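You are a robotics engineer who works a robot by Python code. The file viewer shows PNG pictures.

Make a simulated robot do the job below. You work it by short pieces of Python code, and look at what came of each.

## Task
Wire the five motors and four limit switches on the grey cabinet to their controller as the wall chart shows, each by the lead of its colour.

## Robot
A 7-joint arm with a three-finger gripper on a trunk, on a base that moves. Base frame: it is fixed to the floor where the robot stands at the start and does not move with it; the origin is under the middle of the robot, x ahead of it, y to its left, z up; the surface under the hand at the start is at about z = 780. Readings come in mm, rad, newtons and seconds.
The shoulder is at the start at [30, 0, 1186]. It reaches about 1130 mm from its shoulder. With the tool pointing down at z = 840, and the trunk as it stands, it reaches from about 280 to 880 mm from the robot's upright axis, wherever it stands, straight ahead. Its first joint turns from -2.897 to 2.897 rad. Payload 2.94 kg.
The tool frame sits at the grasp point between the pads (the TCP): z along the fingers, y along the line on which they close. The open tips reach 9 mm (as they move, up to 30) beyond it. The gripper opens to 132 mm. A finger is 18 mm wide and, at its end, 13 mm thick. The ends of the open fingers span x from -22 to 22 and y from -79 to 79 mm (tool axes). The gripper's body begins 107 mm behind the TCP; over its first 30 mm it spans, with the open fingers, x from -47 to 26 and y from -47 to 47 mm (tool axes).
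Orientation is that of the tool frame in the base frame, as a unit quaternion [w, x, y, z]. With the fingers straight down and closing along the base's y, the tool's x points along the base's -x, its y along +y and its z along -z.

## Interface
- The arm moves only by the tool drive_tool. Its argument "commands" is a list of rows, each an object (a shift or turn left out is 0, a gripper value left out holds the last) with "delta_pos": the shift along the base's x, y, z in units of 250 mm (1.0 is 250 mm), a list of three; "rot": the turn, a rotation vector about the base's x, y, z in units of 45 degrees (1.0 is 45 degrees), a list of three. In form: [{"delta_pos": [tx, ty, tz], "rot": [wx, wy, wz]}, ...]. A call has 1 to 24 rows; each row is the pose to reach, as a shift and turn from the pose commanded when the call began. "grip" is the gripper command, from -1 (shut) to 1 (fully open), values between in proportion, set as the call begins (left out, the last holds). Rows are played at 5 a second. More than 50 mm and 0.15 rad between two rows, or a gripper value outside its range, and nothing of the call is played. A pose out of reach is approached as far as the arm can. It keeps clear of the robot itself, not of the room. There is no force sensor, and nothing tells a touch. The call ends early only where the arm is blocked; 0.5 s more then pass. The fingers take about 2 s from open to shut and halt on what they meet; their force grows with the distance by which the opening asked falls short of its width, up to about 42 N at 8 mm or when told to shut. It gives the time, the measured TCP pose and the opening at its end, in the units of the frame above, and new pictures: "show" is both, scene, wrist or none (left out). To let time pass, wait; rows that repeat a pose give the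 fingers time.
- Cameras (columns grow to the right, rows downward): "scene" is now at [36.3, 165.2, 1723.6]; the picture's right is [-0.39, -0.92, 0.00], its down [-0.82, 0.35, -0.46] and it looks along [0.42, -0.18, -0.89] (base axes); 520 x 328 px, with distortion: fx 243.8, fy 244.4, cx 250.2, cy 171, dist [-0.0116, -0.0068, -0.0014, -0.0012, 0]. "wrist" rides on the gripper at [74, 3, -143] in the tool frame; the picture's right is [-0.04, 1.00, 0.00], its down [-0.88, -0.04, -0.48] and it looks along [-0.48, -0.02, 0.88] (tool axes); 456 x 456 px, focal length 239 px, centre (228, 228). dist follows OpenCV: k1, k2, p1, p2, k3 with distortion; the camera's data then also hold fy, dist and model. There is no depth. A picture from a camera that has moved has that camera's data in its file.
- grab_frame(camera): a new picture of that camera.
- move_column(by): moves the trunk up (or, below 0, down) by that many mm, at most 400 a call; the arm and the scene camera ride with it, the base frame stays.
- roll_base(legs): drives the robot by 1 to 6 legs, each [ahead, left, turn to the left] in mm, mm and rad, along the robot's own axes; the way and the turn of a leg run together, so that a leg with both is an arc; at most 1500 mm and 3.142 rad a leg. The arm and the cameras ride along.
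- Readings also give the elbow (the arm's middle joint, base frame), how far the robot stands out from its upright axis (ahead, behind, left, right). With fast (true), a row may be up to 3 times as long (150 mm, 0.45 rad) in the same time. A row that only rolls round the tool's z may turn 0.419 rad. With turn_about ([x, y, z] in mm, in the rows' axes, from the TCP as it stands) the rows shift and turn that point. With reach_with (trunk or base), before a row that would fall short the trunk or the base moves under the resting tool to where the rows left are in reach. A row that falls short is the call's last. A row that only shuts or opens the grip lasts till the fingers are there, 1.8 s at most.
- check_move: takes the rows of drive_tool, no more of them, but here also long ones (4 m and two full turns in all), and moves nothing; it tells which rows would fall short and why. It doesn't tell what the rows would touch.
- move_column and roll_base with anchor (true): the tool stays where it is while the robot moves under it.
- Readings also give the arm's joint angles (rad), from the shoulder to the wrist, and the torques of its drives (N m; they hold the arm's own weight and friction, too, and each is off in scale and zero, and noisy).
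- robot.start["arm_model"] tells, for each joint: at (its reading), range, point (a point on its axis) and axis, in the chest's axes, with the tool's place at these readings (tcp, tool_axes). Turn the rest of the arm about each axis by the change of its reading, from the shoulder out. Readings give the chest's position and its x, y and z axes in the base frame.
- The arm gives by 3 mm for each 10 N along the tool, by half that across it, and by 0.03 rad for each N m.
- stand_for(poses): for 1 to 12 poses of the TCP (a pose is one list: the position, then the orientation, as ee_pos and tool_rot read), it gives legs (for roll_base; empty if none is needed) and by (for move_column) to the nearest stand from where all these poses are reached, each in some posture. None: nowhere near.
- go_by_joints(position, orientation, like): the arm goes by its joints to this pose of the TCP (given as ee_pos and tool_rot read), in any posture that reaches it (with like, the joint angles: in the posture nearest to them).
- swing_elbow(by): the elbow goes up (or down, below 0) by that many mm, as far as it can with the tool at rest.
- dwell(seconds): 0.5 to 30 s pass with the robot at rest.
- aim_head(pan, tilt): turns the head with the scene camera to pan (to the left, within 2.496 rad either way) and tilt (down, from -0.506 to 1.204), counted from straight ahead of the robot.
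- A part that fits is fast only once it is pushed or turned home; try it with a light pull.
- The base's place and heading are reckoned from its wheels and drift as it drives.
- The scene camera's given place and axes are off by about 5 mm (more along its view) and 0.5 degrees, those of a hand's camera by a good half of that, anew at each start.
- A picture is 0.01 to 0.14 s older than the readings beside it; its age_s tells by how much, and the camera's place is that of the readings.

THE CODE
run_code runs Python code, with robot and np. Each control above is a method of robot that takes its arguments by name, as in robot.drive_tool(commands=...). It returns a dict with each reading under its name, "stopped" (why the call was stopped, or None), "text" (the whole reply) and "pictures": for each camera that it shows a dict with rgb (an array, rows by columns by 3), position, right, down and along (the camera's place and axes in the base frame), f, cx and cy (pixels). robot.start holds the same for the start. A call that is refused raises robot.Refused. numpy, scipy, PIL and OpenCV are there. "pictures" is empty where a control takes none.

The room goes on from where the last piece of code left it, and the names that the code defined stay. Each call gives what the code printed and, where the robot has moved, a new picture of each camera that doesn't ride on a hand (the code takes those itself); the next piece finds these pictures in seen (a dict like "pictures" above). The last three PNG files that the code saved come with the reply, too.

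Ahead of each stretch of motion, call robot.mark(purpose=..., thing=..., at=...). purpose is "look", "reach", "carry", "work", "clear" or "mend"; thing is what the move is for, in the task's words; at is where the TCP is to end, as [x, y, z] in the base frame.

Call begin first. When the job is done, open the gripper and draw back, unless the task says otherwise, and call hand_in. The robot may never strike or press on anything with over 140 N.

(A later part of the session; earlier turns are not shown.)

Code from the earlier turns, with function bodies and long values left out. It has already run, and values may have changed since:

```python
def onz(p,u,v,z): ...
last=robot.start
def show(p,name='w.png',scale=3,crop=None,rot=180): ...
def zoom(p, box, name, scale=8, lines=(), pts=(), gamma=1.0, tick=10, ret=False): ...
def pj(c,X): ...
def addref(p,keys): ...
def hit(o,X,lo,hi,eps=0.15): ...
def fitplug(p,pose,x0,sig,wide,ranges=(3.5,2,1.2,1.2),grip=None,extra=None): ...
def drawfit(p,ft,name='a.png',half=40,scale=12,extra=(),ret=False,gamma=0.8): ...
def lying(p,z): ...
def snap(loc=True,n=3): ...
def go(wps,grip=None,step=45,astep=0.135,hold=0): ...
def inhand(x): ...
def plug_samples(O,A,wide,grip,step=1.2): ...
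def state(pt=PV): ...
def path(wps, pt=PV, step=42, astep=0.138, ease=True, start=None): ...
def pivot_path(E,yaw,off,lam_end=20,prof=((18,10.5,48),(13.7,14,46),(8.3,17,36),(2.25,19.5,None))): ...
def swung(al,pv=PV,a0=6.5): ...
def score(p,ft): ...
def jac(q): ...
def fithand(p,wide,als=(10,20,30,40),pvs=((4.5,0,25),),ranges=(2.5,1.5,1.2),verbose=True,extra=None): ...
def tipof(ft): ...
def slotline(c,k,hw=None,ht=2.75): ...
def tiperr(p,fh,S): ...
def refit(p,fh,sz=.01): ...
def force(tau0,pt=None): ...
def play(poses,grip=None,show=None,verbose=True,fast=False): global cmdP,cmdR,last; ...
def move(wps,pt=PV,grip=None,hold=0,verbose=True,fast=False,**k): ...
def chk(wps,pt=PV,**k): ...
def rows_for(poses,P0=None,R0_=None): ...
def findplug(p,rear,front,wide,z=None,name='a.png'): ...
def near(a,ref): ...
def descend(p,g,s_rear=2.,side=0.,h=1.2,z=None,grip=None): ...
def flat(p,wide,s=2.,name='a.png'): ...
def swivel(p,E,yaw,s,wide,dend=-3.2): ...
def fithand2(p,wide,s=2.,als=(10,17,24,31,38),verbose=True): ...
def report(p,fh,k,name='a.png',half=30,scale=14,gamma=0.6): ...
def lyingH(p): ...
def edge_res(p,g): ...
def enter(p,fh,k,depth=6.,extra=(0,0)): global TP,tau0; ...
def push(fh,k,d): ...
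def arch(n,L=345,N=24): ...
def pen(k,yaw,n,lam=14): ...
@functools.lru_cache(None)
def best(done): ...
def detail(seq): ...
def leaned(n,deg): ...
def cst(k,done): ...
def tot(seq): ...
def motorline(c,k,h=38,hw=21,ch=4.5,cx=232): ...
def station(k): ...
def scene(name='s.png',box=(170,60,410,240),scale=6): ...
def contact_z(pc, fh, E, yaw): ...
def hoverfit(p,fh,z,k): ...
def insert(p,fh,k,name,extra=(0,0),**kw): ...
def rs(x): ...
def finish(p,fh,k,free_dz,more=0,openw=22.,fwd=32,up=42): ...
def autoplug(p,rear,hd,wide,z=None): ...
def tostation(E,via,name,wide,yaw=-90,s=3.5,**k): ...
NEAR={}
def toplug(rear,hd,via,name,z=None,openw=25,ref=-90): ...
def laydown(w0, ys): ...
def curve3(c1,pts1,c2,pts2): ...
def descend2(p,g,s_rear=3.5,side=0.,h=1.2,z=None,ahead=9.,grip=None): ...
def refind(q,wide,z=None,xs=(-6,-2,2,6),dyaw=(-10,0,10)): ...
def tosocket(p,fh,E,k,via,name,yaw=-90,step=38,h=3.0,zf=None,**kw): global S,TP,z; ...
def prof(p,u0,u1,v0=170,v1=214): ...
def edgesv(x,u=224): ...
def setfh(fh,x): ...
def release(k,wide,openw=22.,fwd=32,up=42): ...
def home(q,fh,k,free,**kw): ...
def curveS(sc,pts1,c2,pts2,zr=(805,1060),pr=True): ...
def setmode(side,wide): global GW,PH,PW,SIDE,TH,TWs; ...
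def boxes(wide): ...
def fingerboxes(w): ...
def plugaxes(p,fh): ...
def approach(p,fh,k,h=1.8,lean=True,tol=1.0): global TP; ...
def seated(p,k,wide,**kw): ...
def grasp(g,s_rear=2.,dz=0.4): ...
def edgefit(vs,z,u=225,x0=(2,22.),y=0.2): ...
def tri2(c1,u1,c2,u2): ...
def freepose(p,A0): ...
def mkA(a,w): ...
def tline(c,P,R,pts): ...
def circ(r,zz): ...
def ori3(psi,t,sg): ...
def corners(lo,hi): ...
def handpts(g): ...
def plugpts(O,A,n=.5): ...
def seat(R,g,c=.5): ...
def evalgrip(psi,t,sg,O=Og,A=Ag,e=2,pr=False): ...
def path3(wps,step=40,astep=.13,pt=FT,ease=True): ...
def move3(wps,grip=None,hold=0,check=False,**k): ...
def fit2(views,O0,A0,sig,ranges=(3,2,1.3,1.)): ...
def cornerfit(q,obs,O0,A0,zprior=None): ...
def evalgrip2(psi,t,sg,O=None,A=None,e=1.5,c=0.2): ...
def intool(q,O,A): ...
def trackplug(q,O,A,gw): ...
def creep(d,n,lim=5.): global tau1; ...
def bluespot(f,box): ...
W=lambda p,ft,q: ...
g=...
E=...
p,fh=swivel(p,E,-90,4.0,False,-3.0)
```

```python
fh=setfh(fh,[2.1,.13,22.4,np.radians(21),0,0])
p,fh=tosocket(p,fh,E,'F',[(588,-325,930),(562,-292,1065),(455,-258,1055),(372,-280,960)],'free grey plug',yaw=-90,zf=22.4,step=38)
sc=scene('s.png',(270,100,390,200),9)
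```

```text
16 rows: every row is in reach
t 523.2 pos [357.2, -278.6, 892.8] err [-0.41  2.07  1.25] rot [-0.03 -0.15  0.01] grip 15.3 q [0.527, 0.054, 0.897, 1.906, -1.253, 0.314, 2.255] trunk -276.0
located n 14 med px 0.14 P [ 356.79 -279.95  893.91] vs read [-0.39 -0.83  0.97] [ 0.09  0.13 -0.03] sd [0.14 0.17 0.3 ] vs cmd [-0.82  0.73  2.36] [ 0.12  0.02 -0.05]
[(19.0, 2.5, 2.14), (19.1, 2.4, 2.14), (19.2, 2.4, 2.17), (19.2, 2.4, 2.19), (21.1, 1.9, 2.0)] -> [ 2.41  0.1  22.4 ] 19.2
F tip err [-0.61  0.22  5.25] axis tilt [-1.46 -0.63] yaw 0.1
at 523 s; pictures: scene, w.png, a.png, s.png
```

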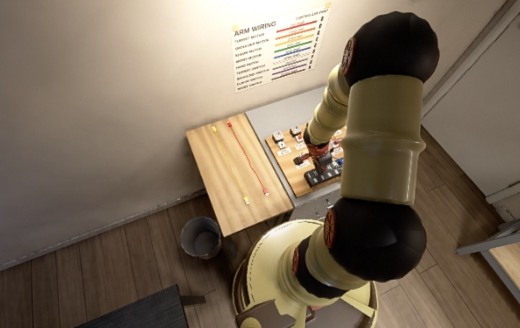

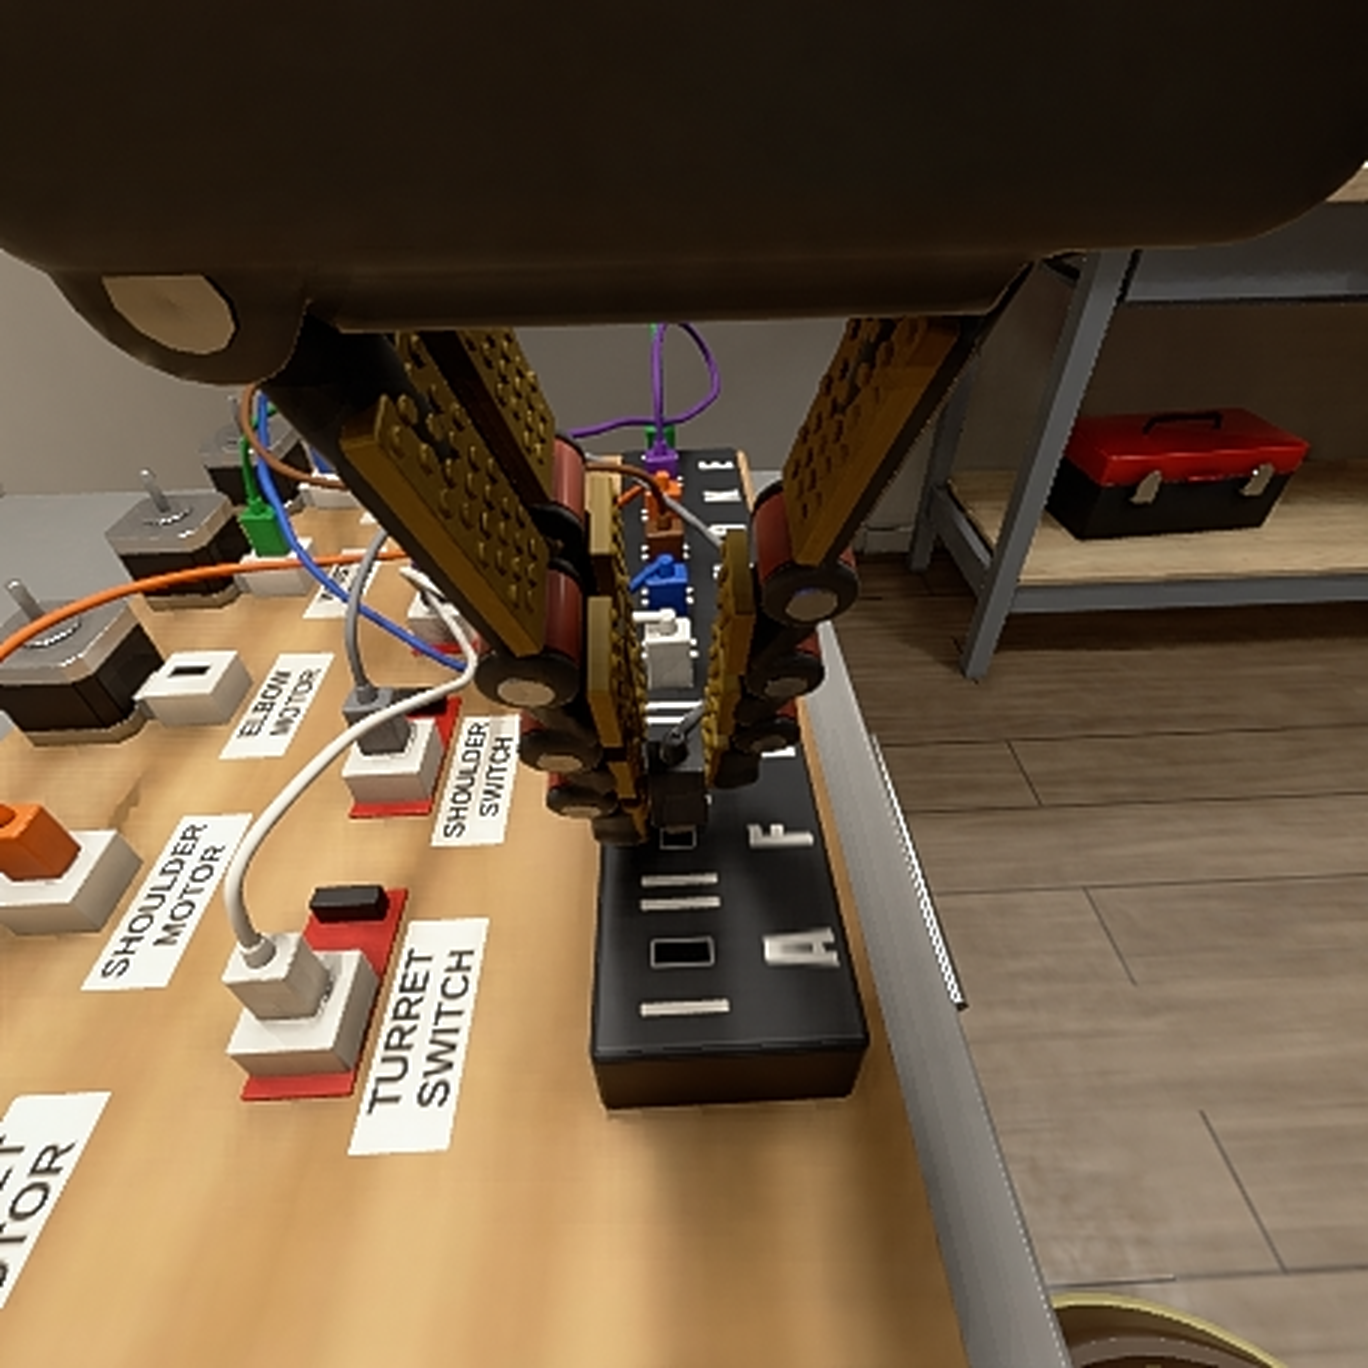

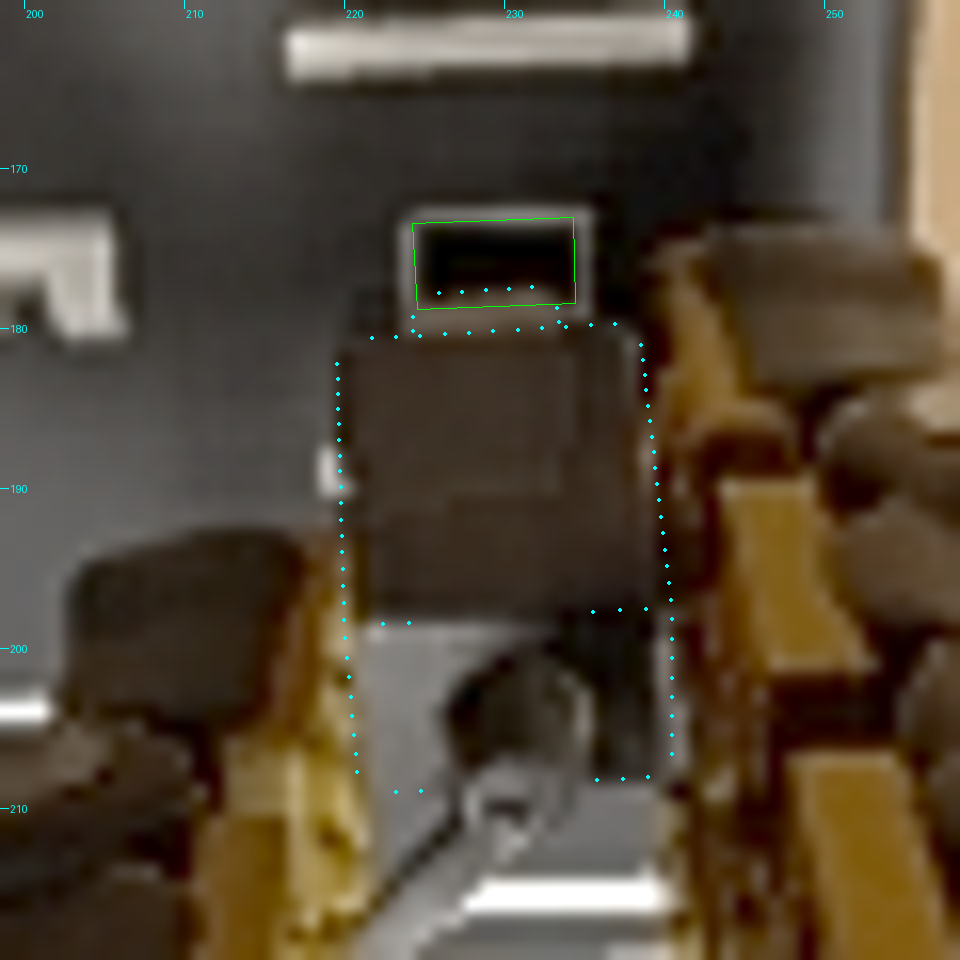

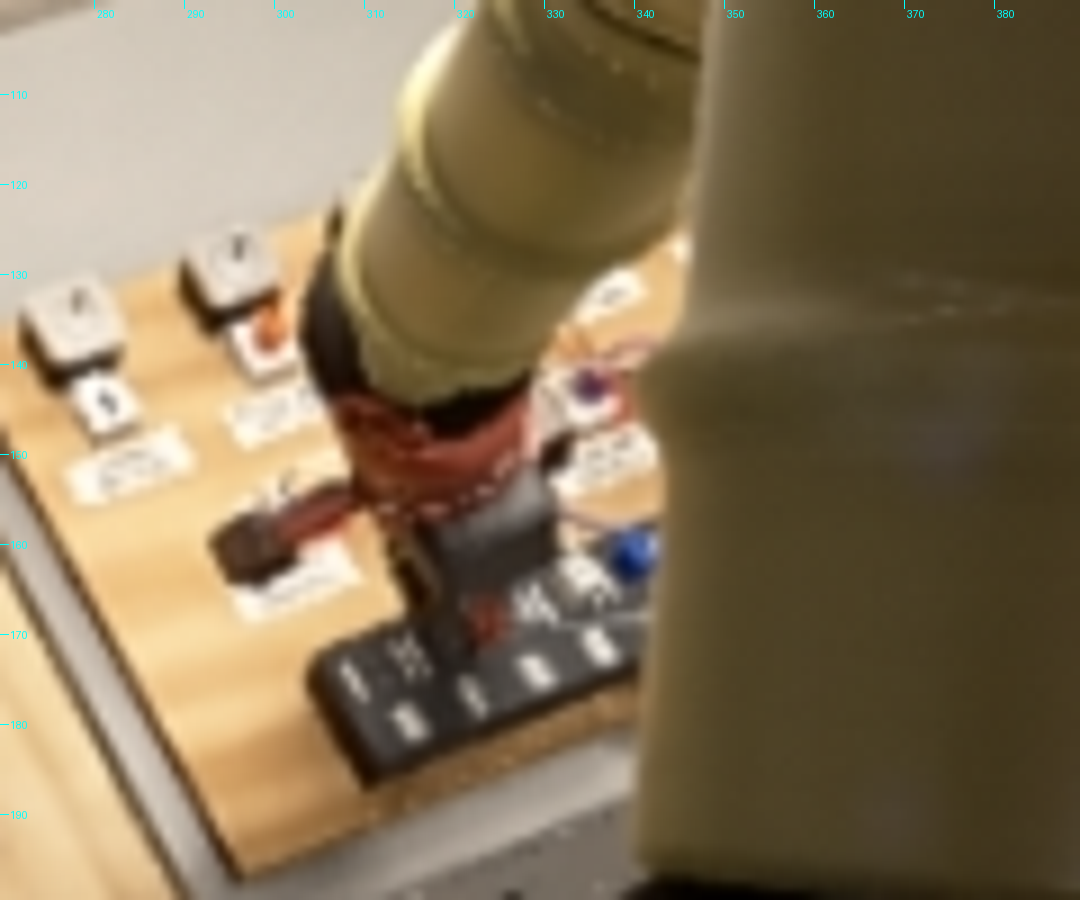

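```python
p=approach(p,fh,'F',h=1.7)
e=report(p,fh,'F',scale=16)
```

```text
t 523.7 pos [357.7, -281.4, 889.7] err [-0.52 -0.5   1.7 ] rot [ 0.05 -0.07 -0.01] grip 15.3 q [0.525, 0.058, 0.909, 1.892, -1.26, 0.314, 2.262] trunk -276.0
located n 15 med px 0.12 P [ 358.27 -280.62  890.15] vs read [0.93 0.05 0.22] [ 0.04  0.1  -0.11] sd [0.13 0.16 0.28] vs cmd [0.06 0.28 2.16] [ 0.14  0.1  -0.11]
F tip err [ 0.8  -0.44  1.49] axis tilt [-1.54 -0.62] yaw 0.0
at 524 s; pictures: scene, a.png
```

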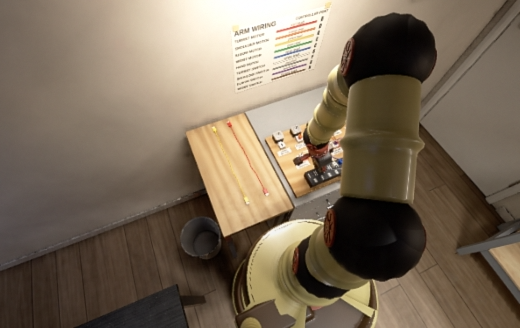

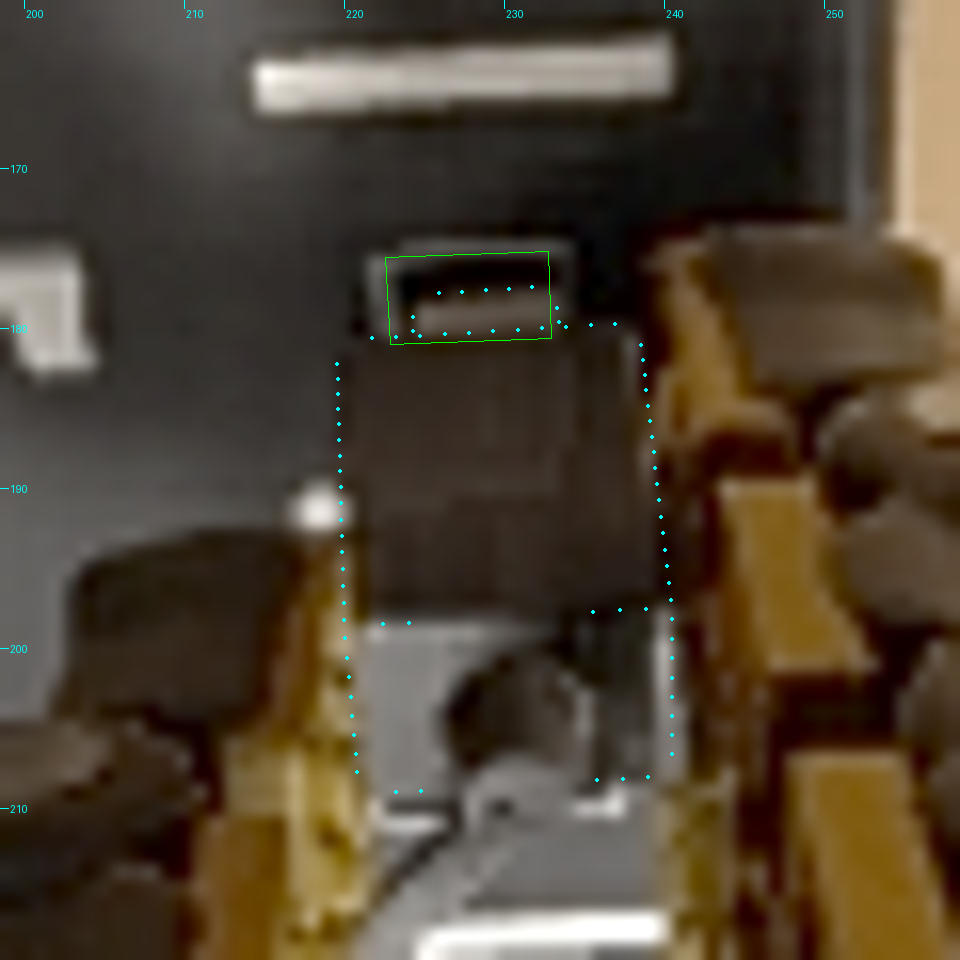

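```python
p,ok=insert(p,fh,'F','grey plug into port F',extra=(-.1,.3),openw=21,fwd=30,up=42)
print(ok)
sc=scene('s.png',(280,110,380,200),10)
```

```text
located n 15 med px 0.17 P [ 357.41 -280.14  885.77] vs read [ 0.32 -0.41  0.85] [ 0.01  0.02 -0.03] sd [0.13 0.16 0.27] vs cmd [0.09 0.02 5.77] [-0.15 -0.1  -0.03]
F tip err [ 0.13 -0.22 -2.86] axis tilt [-1.34 -0.91] yaw 0.1
F [ 1.45 -2.33  6.38]
located n 15 med px 0.17 P [ 357.26 -279.72  880.9 ] vs read [ 0.29 -1.    0.13] [ 0.06  0.02 -0.04] sd [0.13 0.17 0.27] vs cmd [-0.06  0.44 11.59] [-0.65  0.04 -0.17]
F tip err [-0.17 -0.24 -7.68] axis tilt [-1.48 -1.4 ] yaw -0.1
F [-3.38 -0.67 24.09]
located n 15 med px 0.15 P [ 357.1  -280.02  880.96] vs read [ 0.29 -1.11  0.31] [-0.09  0.06  0.01] sd [0.13 0.17 0.27] vs cmd [-0.22  0.14  0.72] [-0.2  -0.01 -0.08]
F tip err [-0.27 -0.14 -7.67] axis tilt [-1.43 -0.95] yaw 0.0
F [ 2.36 -2.38 -6.92]
t 529.6 pos [355.5, -242.8, 924.0] err [-1.75 -0.64  2.26] rot [-0.04  0.03  0.06] grip 21.2 q [0.435, -0.019, 0.848, 2.002, -1.134, 0.349, 2.217] trunk -276.0
located n 17 med px 0.12 P [ 355.68 -241.97  923.62] vs read [ 0.5  -0.16  0.38] [-0.06 -0.01 -0.  ] sd [0.2  0.21 0.28] vs cmd [-1.57  0.19  1.88] [-0.06 -0.02  0.03]
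F seat offset [-0.03 -0.02 -0.1 ] tilt [0.32 0.54] sd [0.2  0.2  0.41] rms 0.32
True
at 530 s; pictures: scene, b.png, w.png, s.png
```

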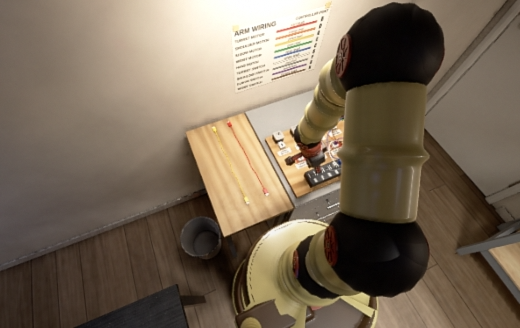

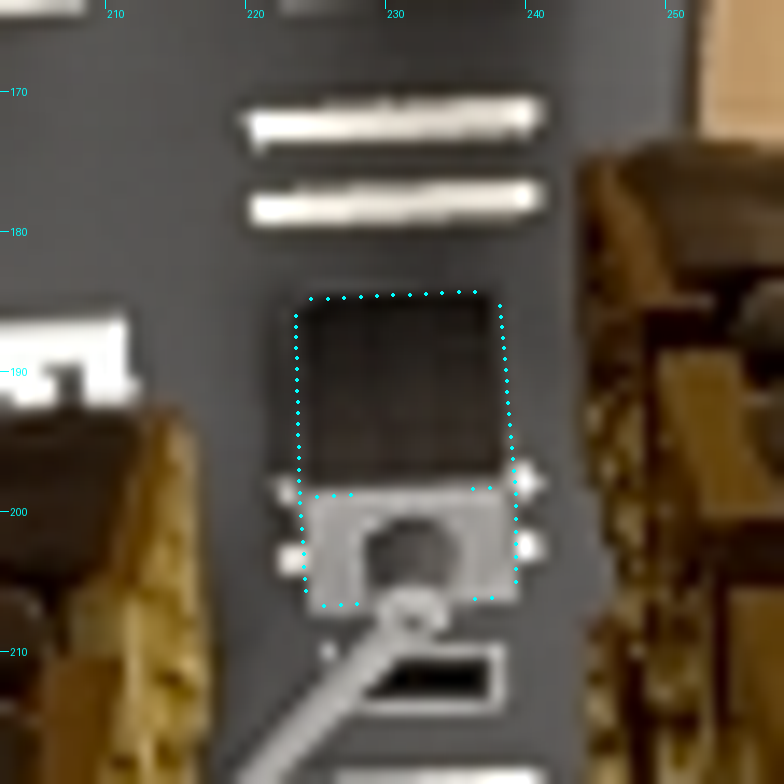

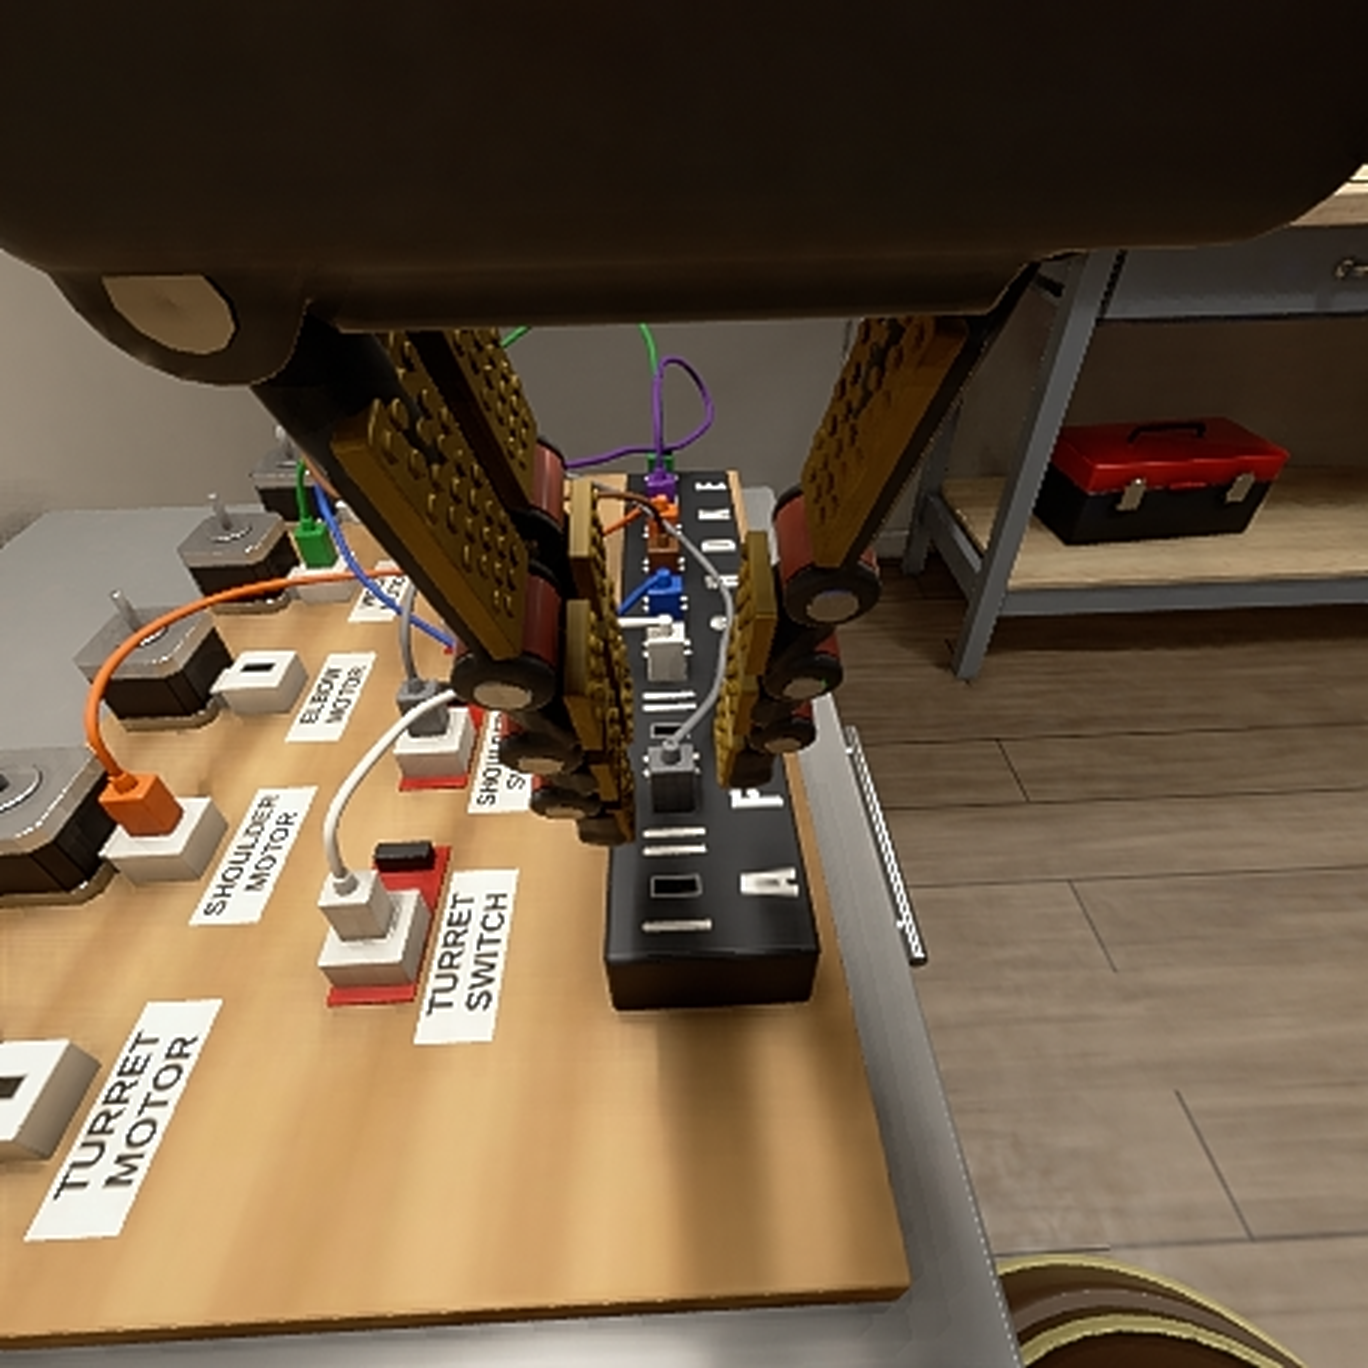

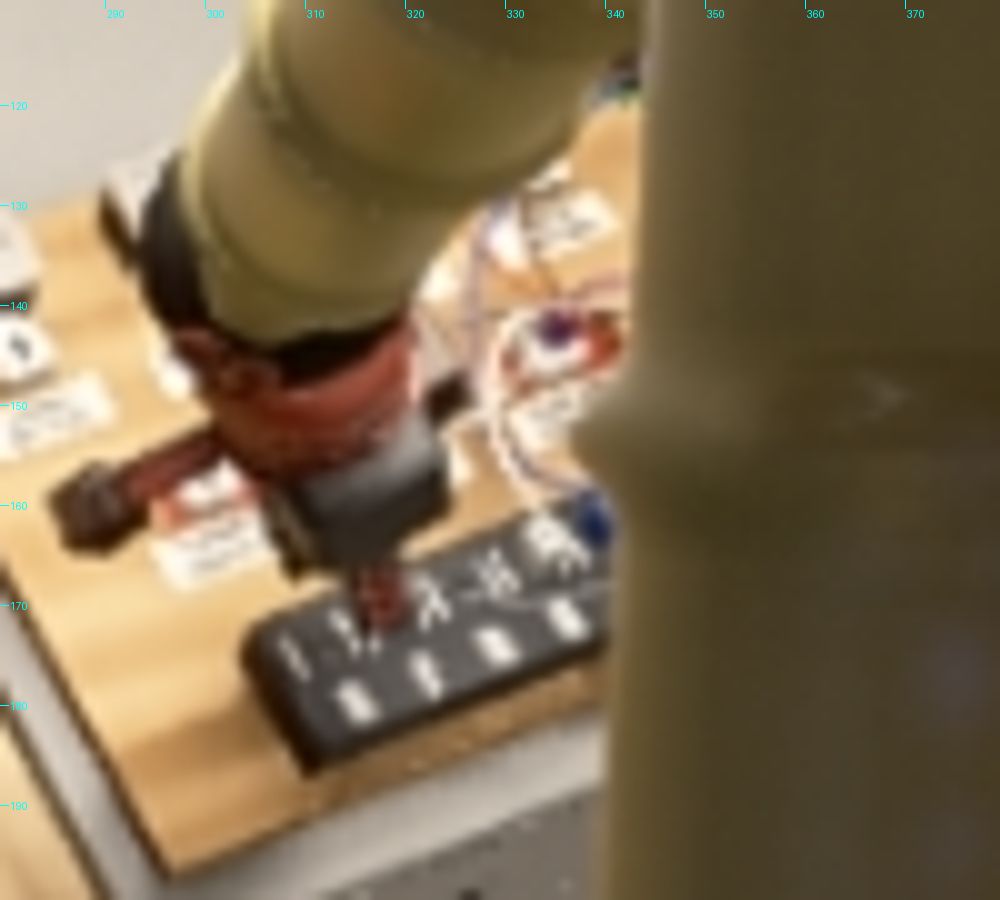

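```python
pF=p
setmode(False,True)
rear=NEAR['red'][:2];hd=np.degrees(NEAR['red'][2])
p=toplug(rear,hd,[(365,-190,905,-66,13),(388,-90,870,-16,2)],'red lead',ref=0)
g=autoplug(p,rear,hd,True)
sc=scene('s.png',(280,110,380,200),10)
```

```text
14 rows: every row is in reach
t 533.5 pos [395.1, -51.1, 843.3] err [-0.61  0.15  0.1 ] rot [-0.11 -0.    0.07] grip 25.3 q [0.14, 0.723, -0.099, 2.492, -0.04, 0.024, -0.134] trunk -276.0
located n 3 med px 0.03 P [395.13 -50.97 842.45] vs read [-0.75 -0.52 -0.42] [ 0.    0.02 -0.04] sd [0.96 0.77 0.86] vs cmd [-0.59  0.27 -0.75] [-0.1   0.08  0.02]
plug rear [395.75 -51.39] heading 182.7 dz -0.1 rms 0.29 86
at 534 s; pictures: scene, w.png, a.png, s.png
```

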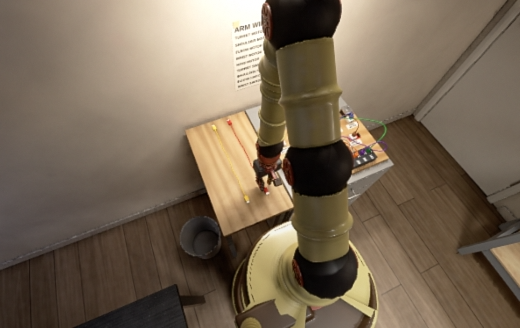

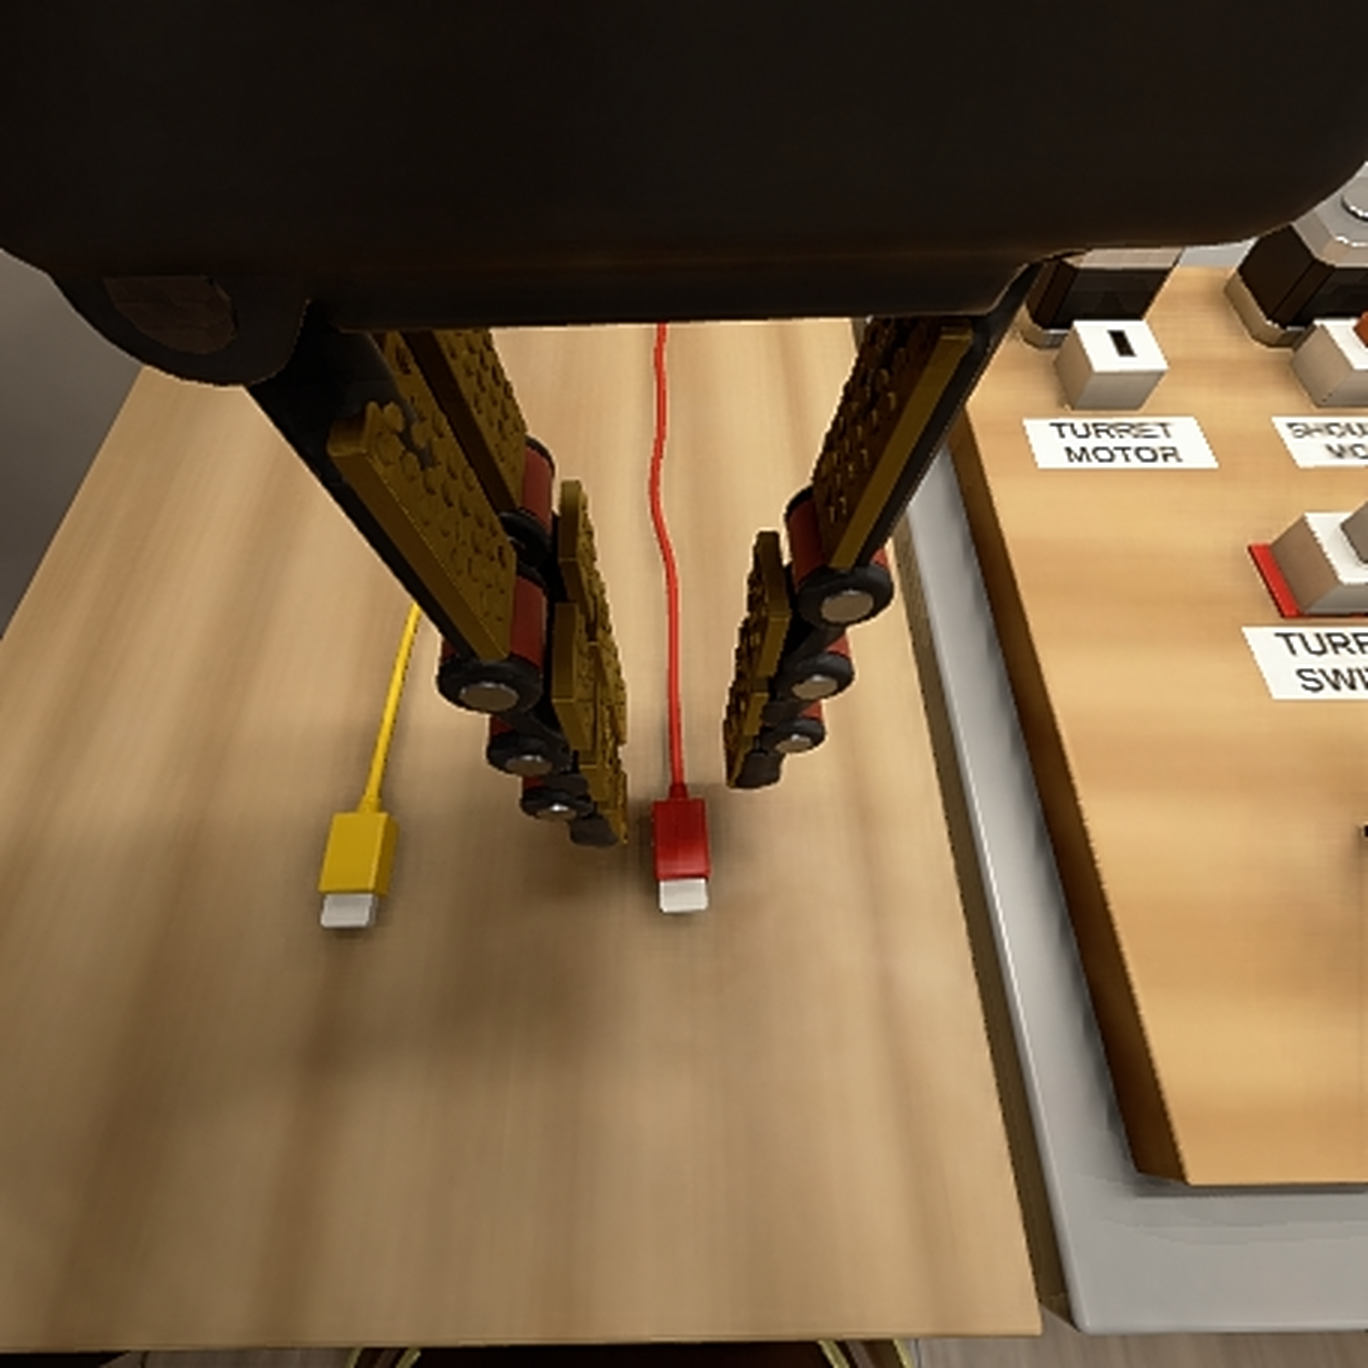

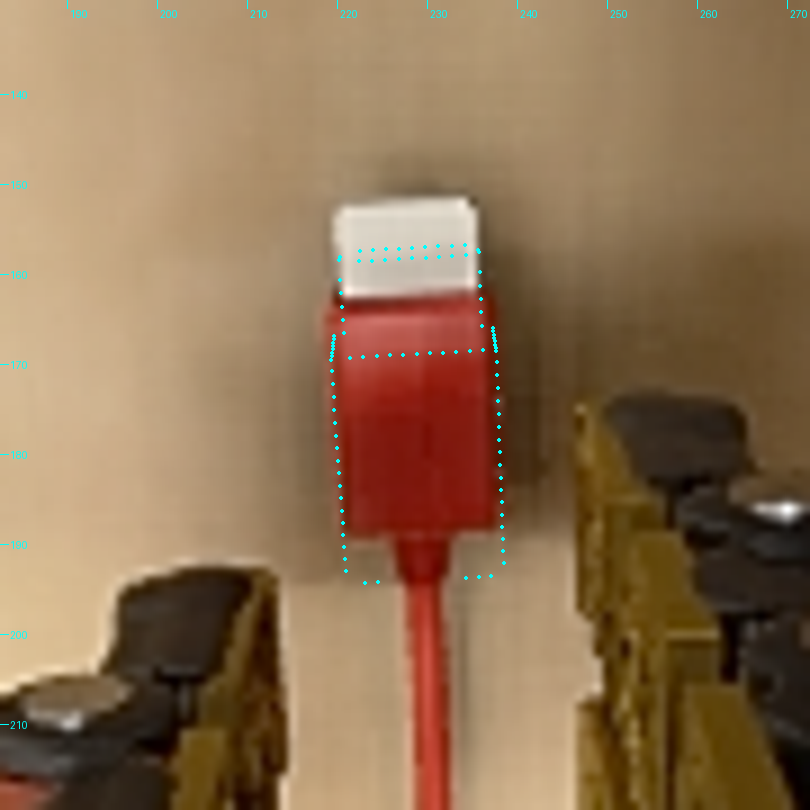

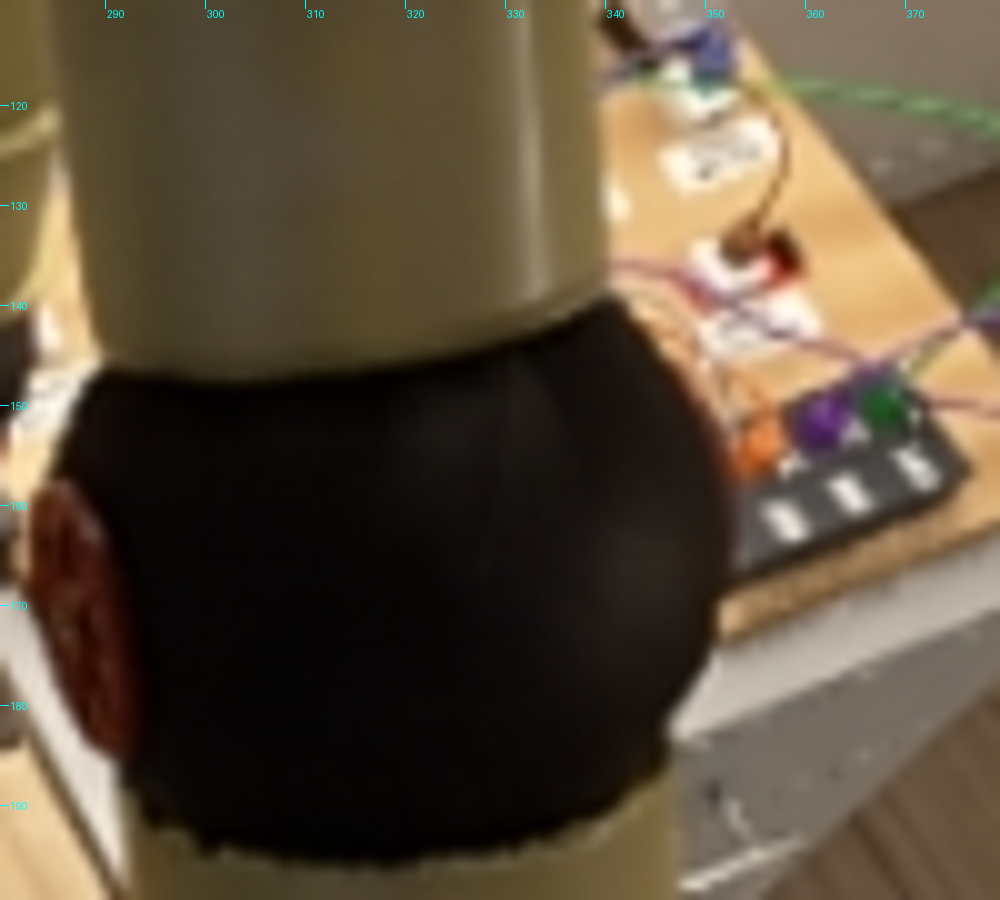

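```python
g=findplug(p,(679,800),(683,874),True)
if abs(g['x'][0]-390.7)<2.5:
    p,g=descend(p,g,3.5,0,1.6)
```

```text
plug rear [391.33 -51.53] heading -176.9 dz -0.3 rms 0.38
t 534.3 pos [393.5, -50.7, 813.3] err [-1.95  0.86 -0.25] rot [-0.12  0.23 -0.14] grip 25.3 q [0.141, 0.773, -0.07, 2.464, -0.042, -0.028, -0.152] trunk -263.0
located n 2 med px 0.04 P [393.   -50.6  814.21] vs read [-0.06 -0.56  0.37] [-0.01 -0.01 -0.02] sd [1.05 0.88 0.89] vs cmd [-2.45  0.96  0.66] [ 0.    0.23 -0.21]
in tool [ 2.02 -0.47 27.64] yaw err -0.7 rms 0.24 tip height 3.0 [-1.72, -24.91, -12.43, -0.02, 0.13, 0.13, -0.04]
at 534 s; pictures: scene, a.png, b.png
```

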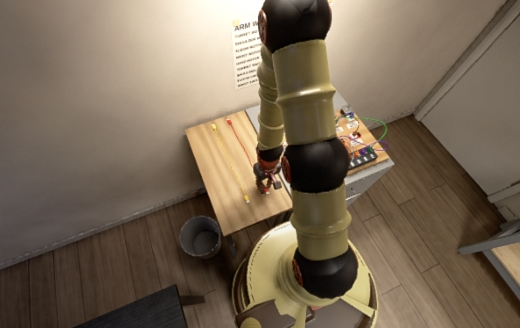

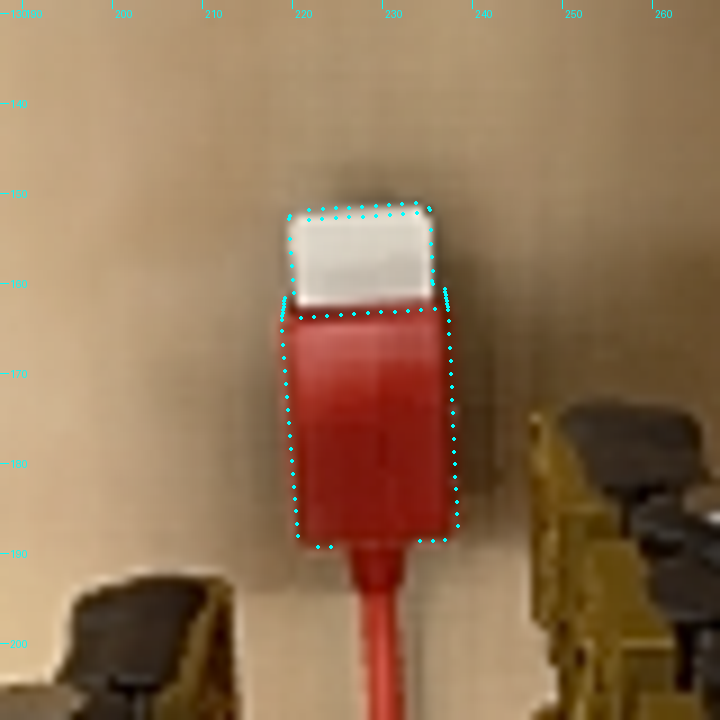

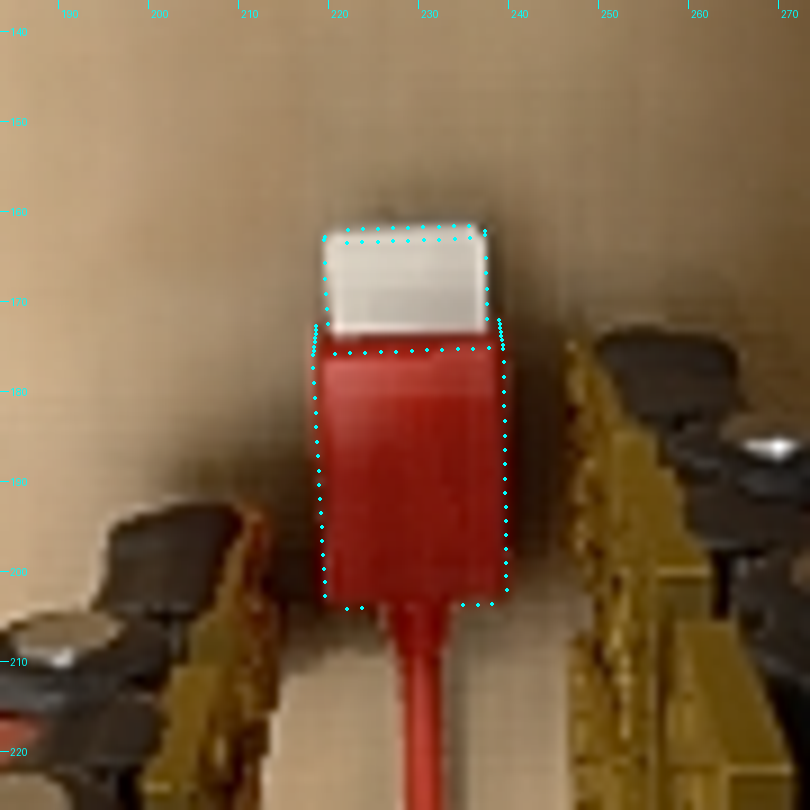

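```python
grasp(g,3.2,dz=-1.0)
if 13.5<last['grip_width']<16.5:
    w0=state()
    robot.mark(purpose='carry',thing='red lead',at=[696,-30,1200])
    wp=[w0+[2,0,40,0,0],(470,-50,995,-18,0),(598,-40,1108,-52,0),(676,-24,1140,-78,0),(698,-18,1178,-90,0)]
    if chk(wp,step=30): move(wp,step=30)
    p=snap(False,1);show(p,'a.png',2)
    sc=scene('b.png',(190,30,330,170),7)
```

```text
t 535.4 pos [395.6, -52.1, 814.0] err [-1.06 -0.13  1.45] rot [-0.    0.11  0.09] grip 15.5 q [0.143, 0.775, -0.068, 2.459, -0.005, -0.026, -0.19] trunk -258.0
20 rows: every row is in reach
t 540.6 pos [696.0, -25.5, 1204.7] err [-2. -1.  2.] rot [-0.08  0.24  0.16] grip 15.5 q [0.038, 0.686, -0.36, 1.553, -0.002, 1.26, 1.531] trunk -258.0
at 543 s; pictures: scene, a.png, b.png
```

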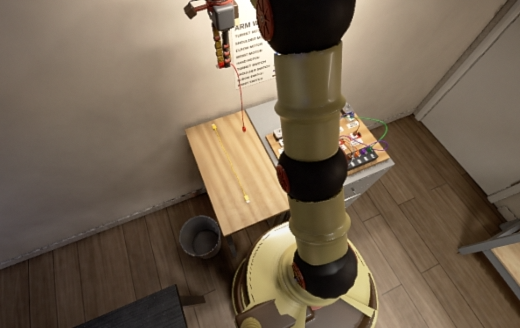

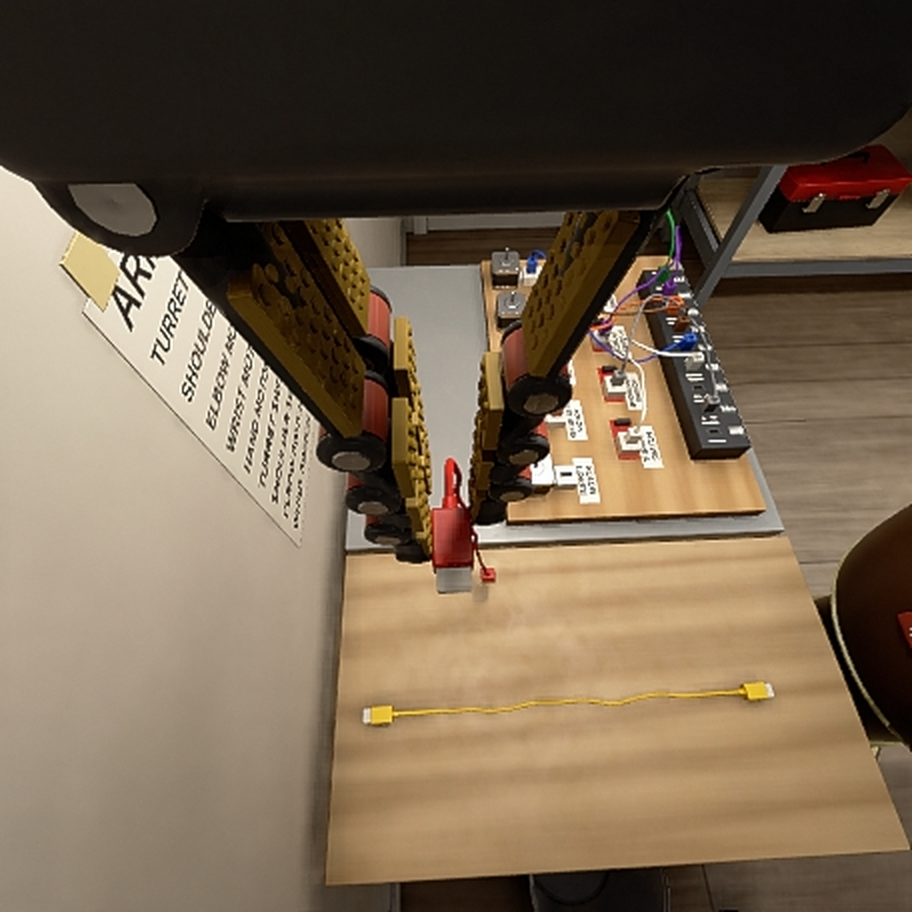

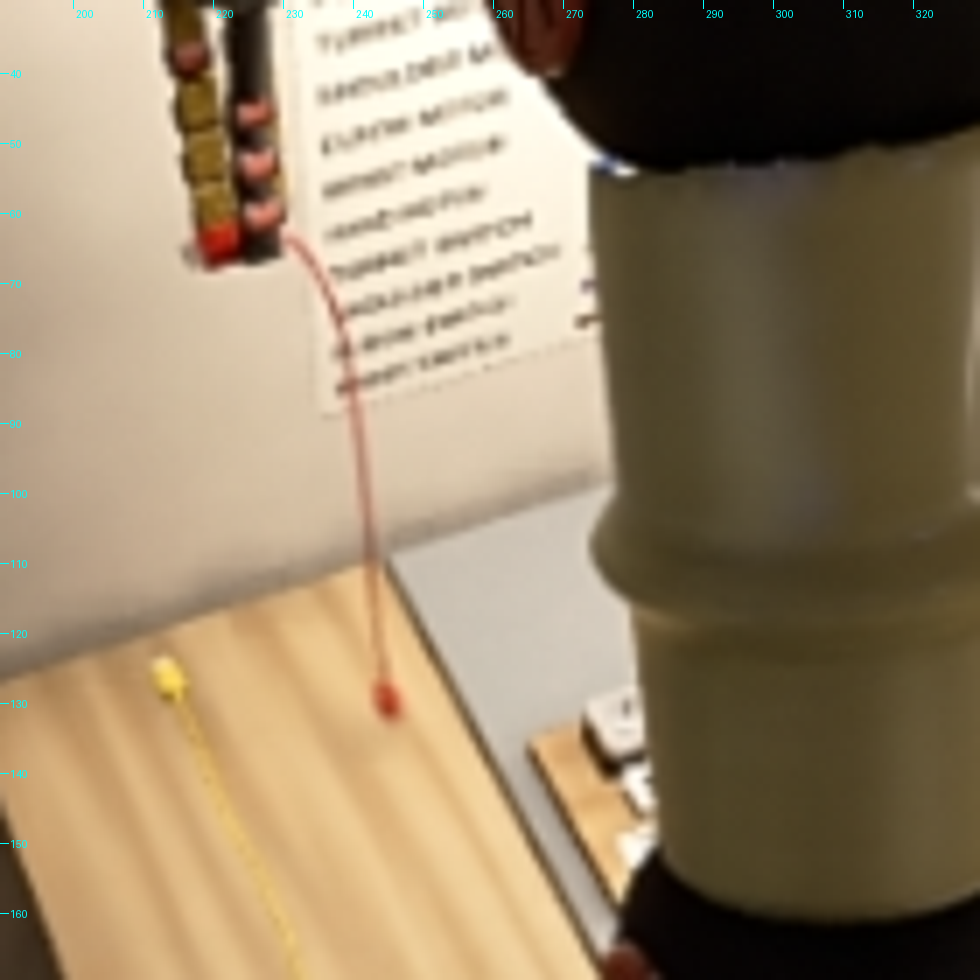

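```python
def colspot(f,box,ch):
    import cv2
    a=f['rgb'].astype(float)[box[1]:box[3],box[0]:box[2]]
    m={'r':a[...,0]-1.6*a[...,1],'y':a[...,1]-1.5*a[...,2]}[ch]
    m2=cv2.GaussianBlur(m,(0,0),1.3);v,u=np.unravel_index(m2.argmax(),m2.shape);w=np.clip(m2-(m2.max()+np.median(m2))/2,0,None)
    vv,uu=np.mgrid[:w.shape[0],:w.shape[1]];w*=(np.hypot(vv-v,uu-u)<4)
    return (w*uu).sum()/w.sum()+box[0],(w*vv).sum()/w.sum()+box[1]
f=robot.grab_frame(camera='scene')['pictures']['scene'];p=snap(False,1)
u1=colspot(f,(230,115,262,140),'r');print(u1)
zoom(p,(190,140,260,215),'a.png',12,gamma=.7)
print(np.round(onz(f,*u1,825)),np.round(onz(f,*u1,840)),pj(p,onz(f,*u1,825)),pj(p,onz(f,*u1,840)))
```

```text
(np.float64(242.45584347658541), np.float64(127.46851779439521))
[686. -73. 825.] [676. -69. 840.] [225.76 162.24] [220.5  162.25]
at 544 s; pictures: a.png
```

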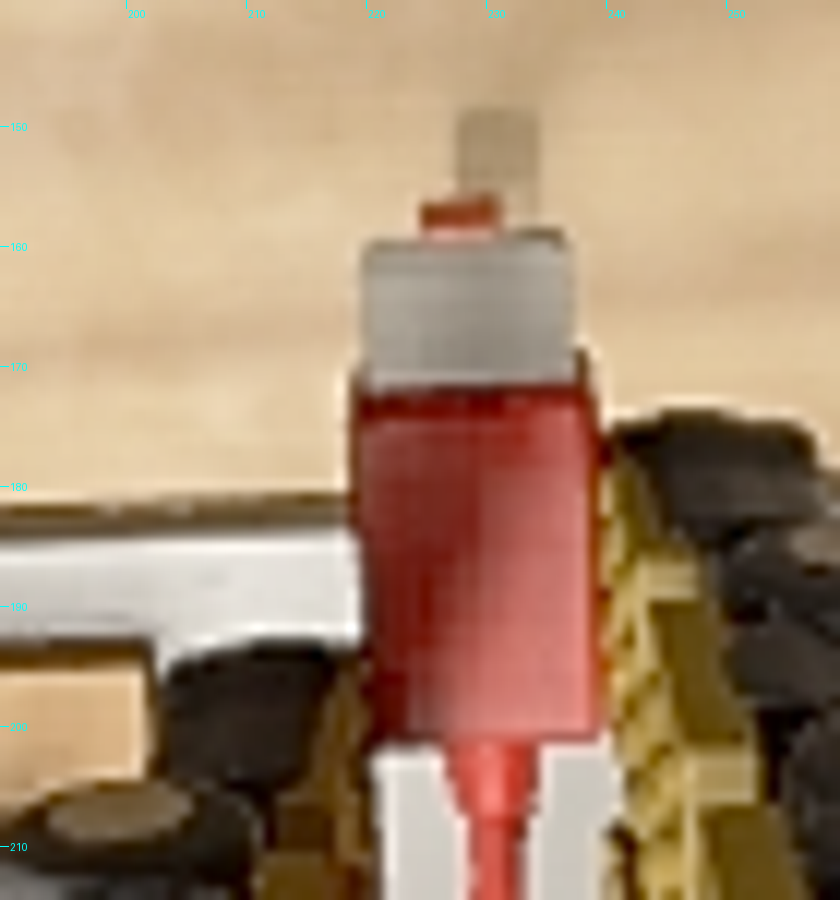

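```python
E=station('m2')
p,fh=tostation(E,[(714,-105,1175,-90,0),(729,-185,1157,-90,0),(704,-255,1127,-90,0),(677,-318,1065,-90,3),(641,-347,992,-90,17),(607,-344,945,-90,36)],'red lead',True,step=28)
```

```text
17 rows: every row is in reach
t 549.6 pos [587.8, -332.6, 873.0] err [-2.52 -1.28  1.06] rot [-0.2   0.29  0.05] grip 15.5 q [0.234, 0.866, 0.122, 1.785, -1.464, 0.817, 2.641] trunk -258.0
located n 2 med px 0.02 P [ 587.45 -331.35  872.85] vs read [-0.31  0.89 -0.19] [0.01 0.   0.01] sd [0.3  0.31 0.38] vs cmd [-2.87 -0.04  0.91] [-0.19  0.29  0.09]
in hand [ 3.91  0.69 24.81] 90.5 rms 0.32
pivot at [ -1.46 -27.11   9.95]
at 551 s; pictures: scene, w.png, a.png
```

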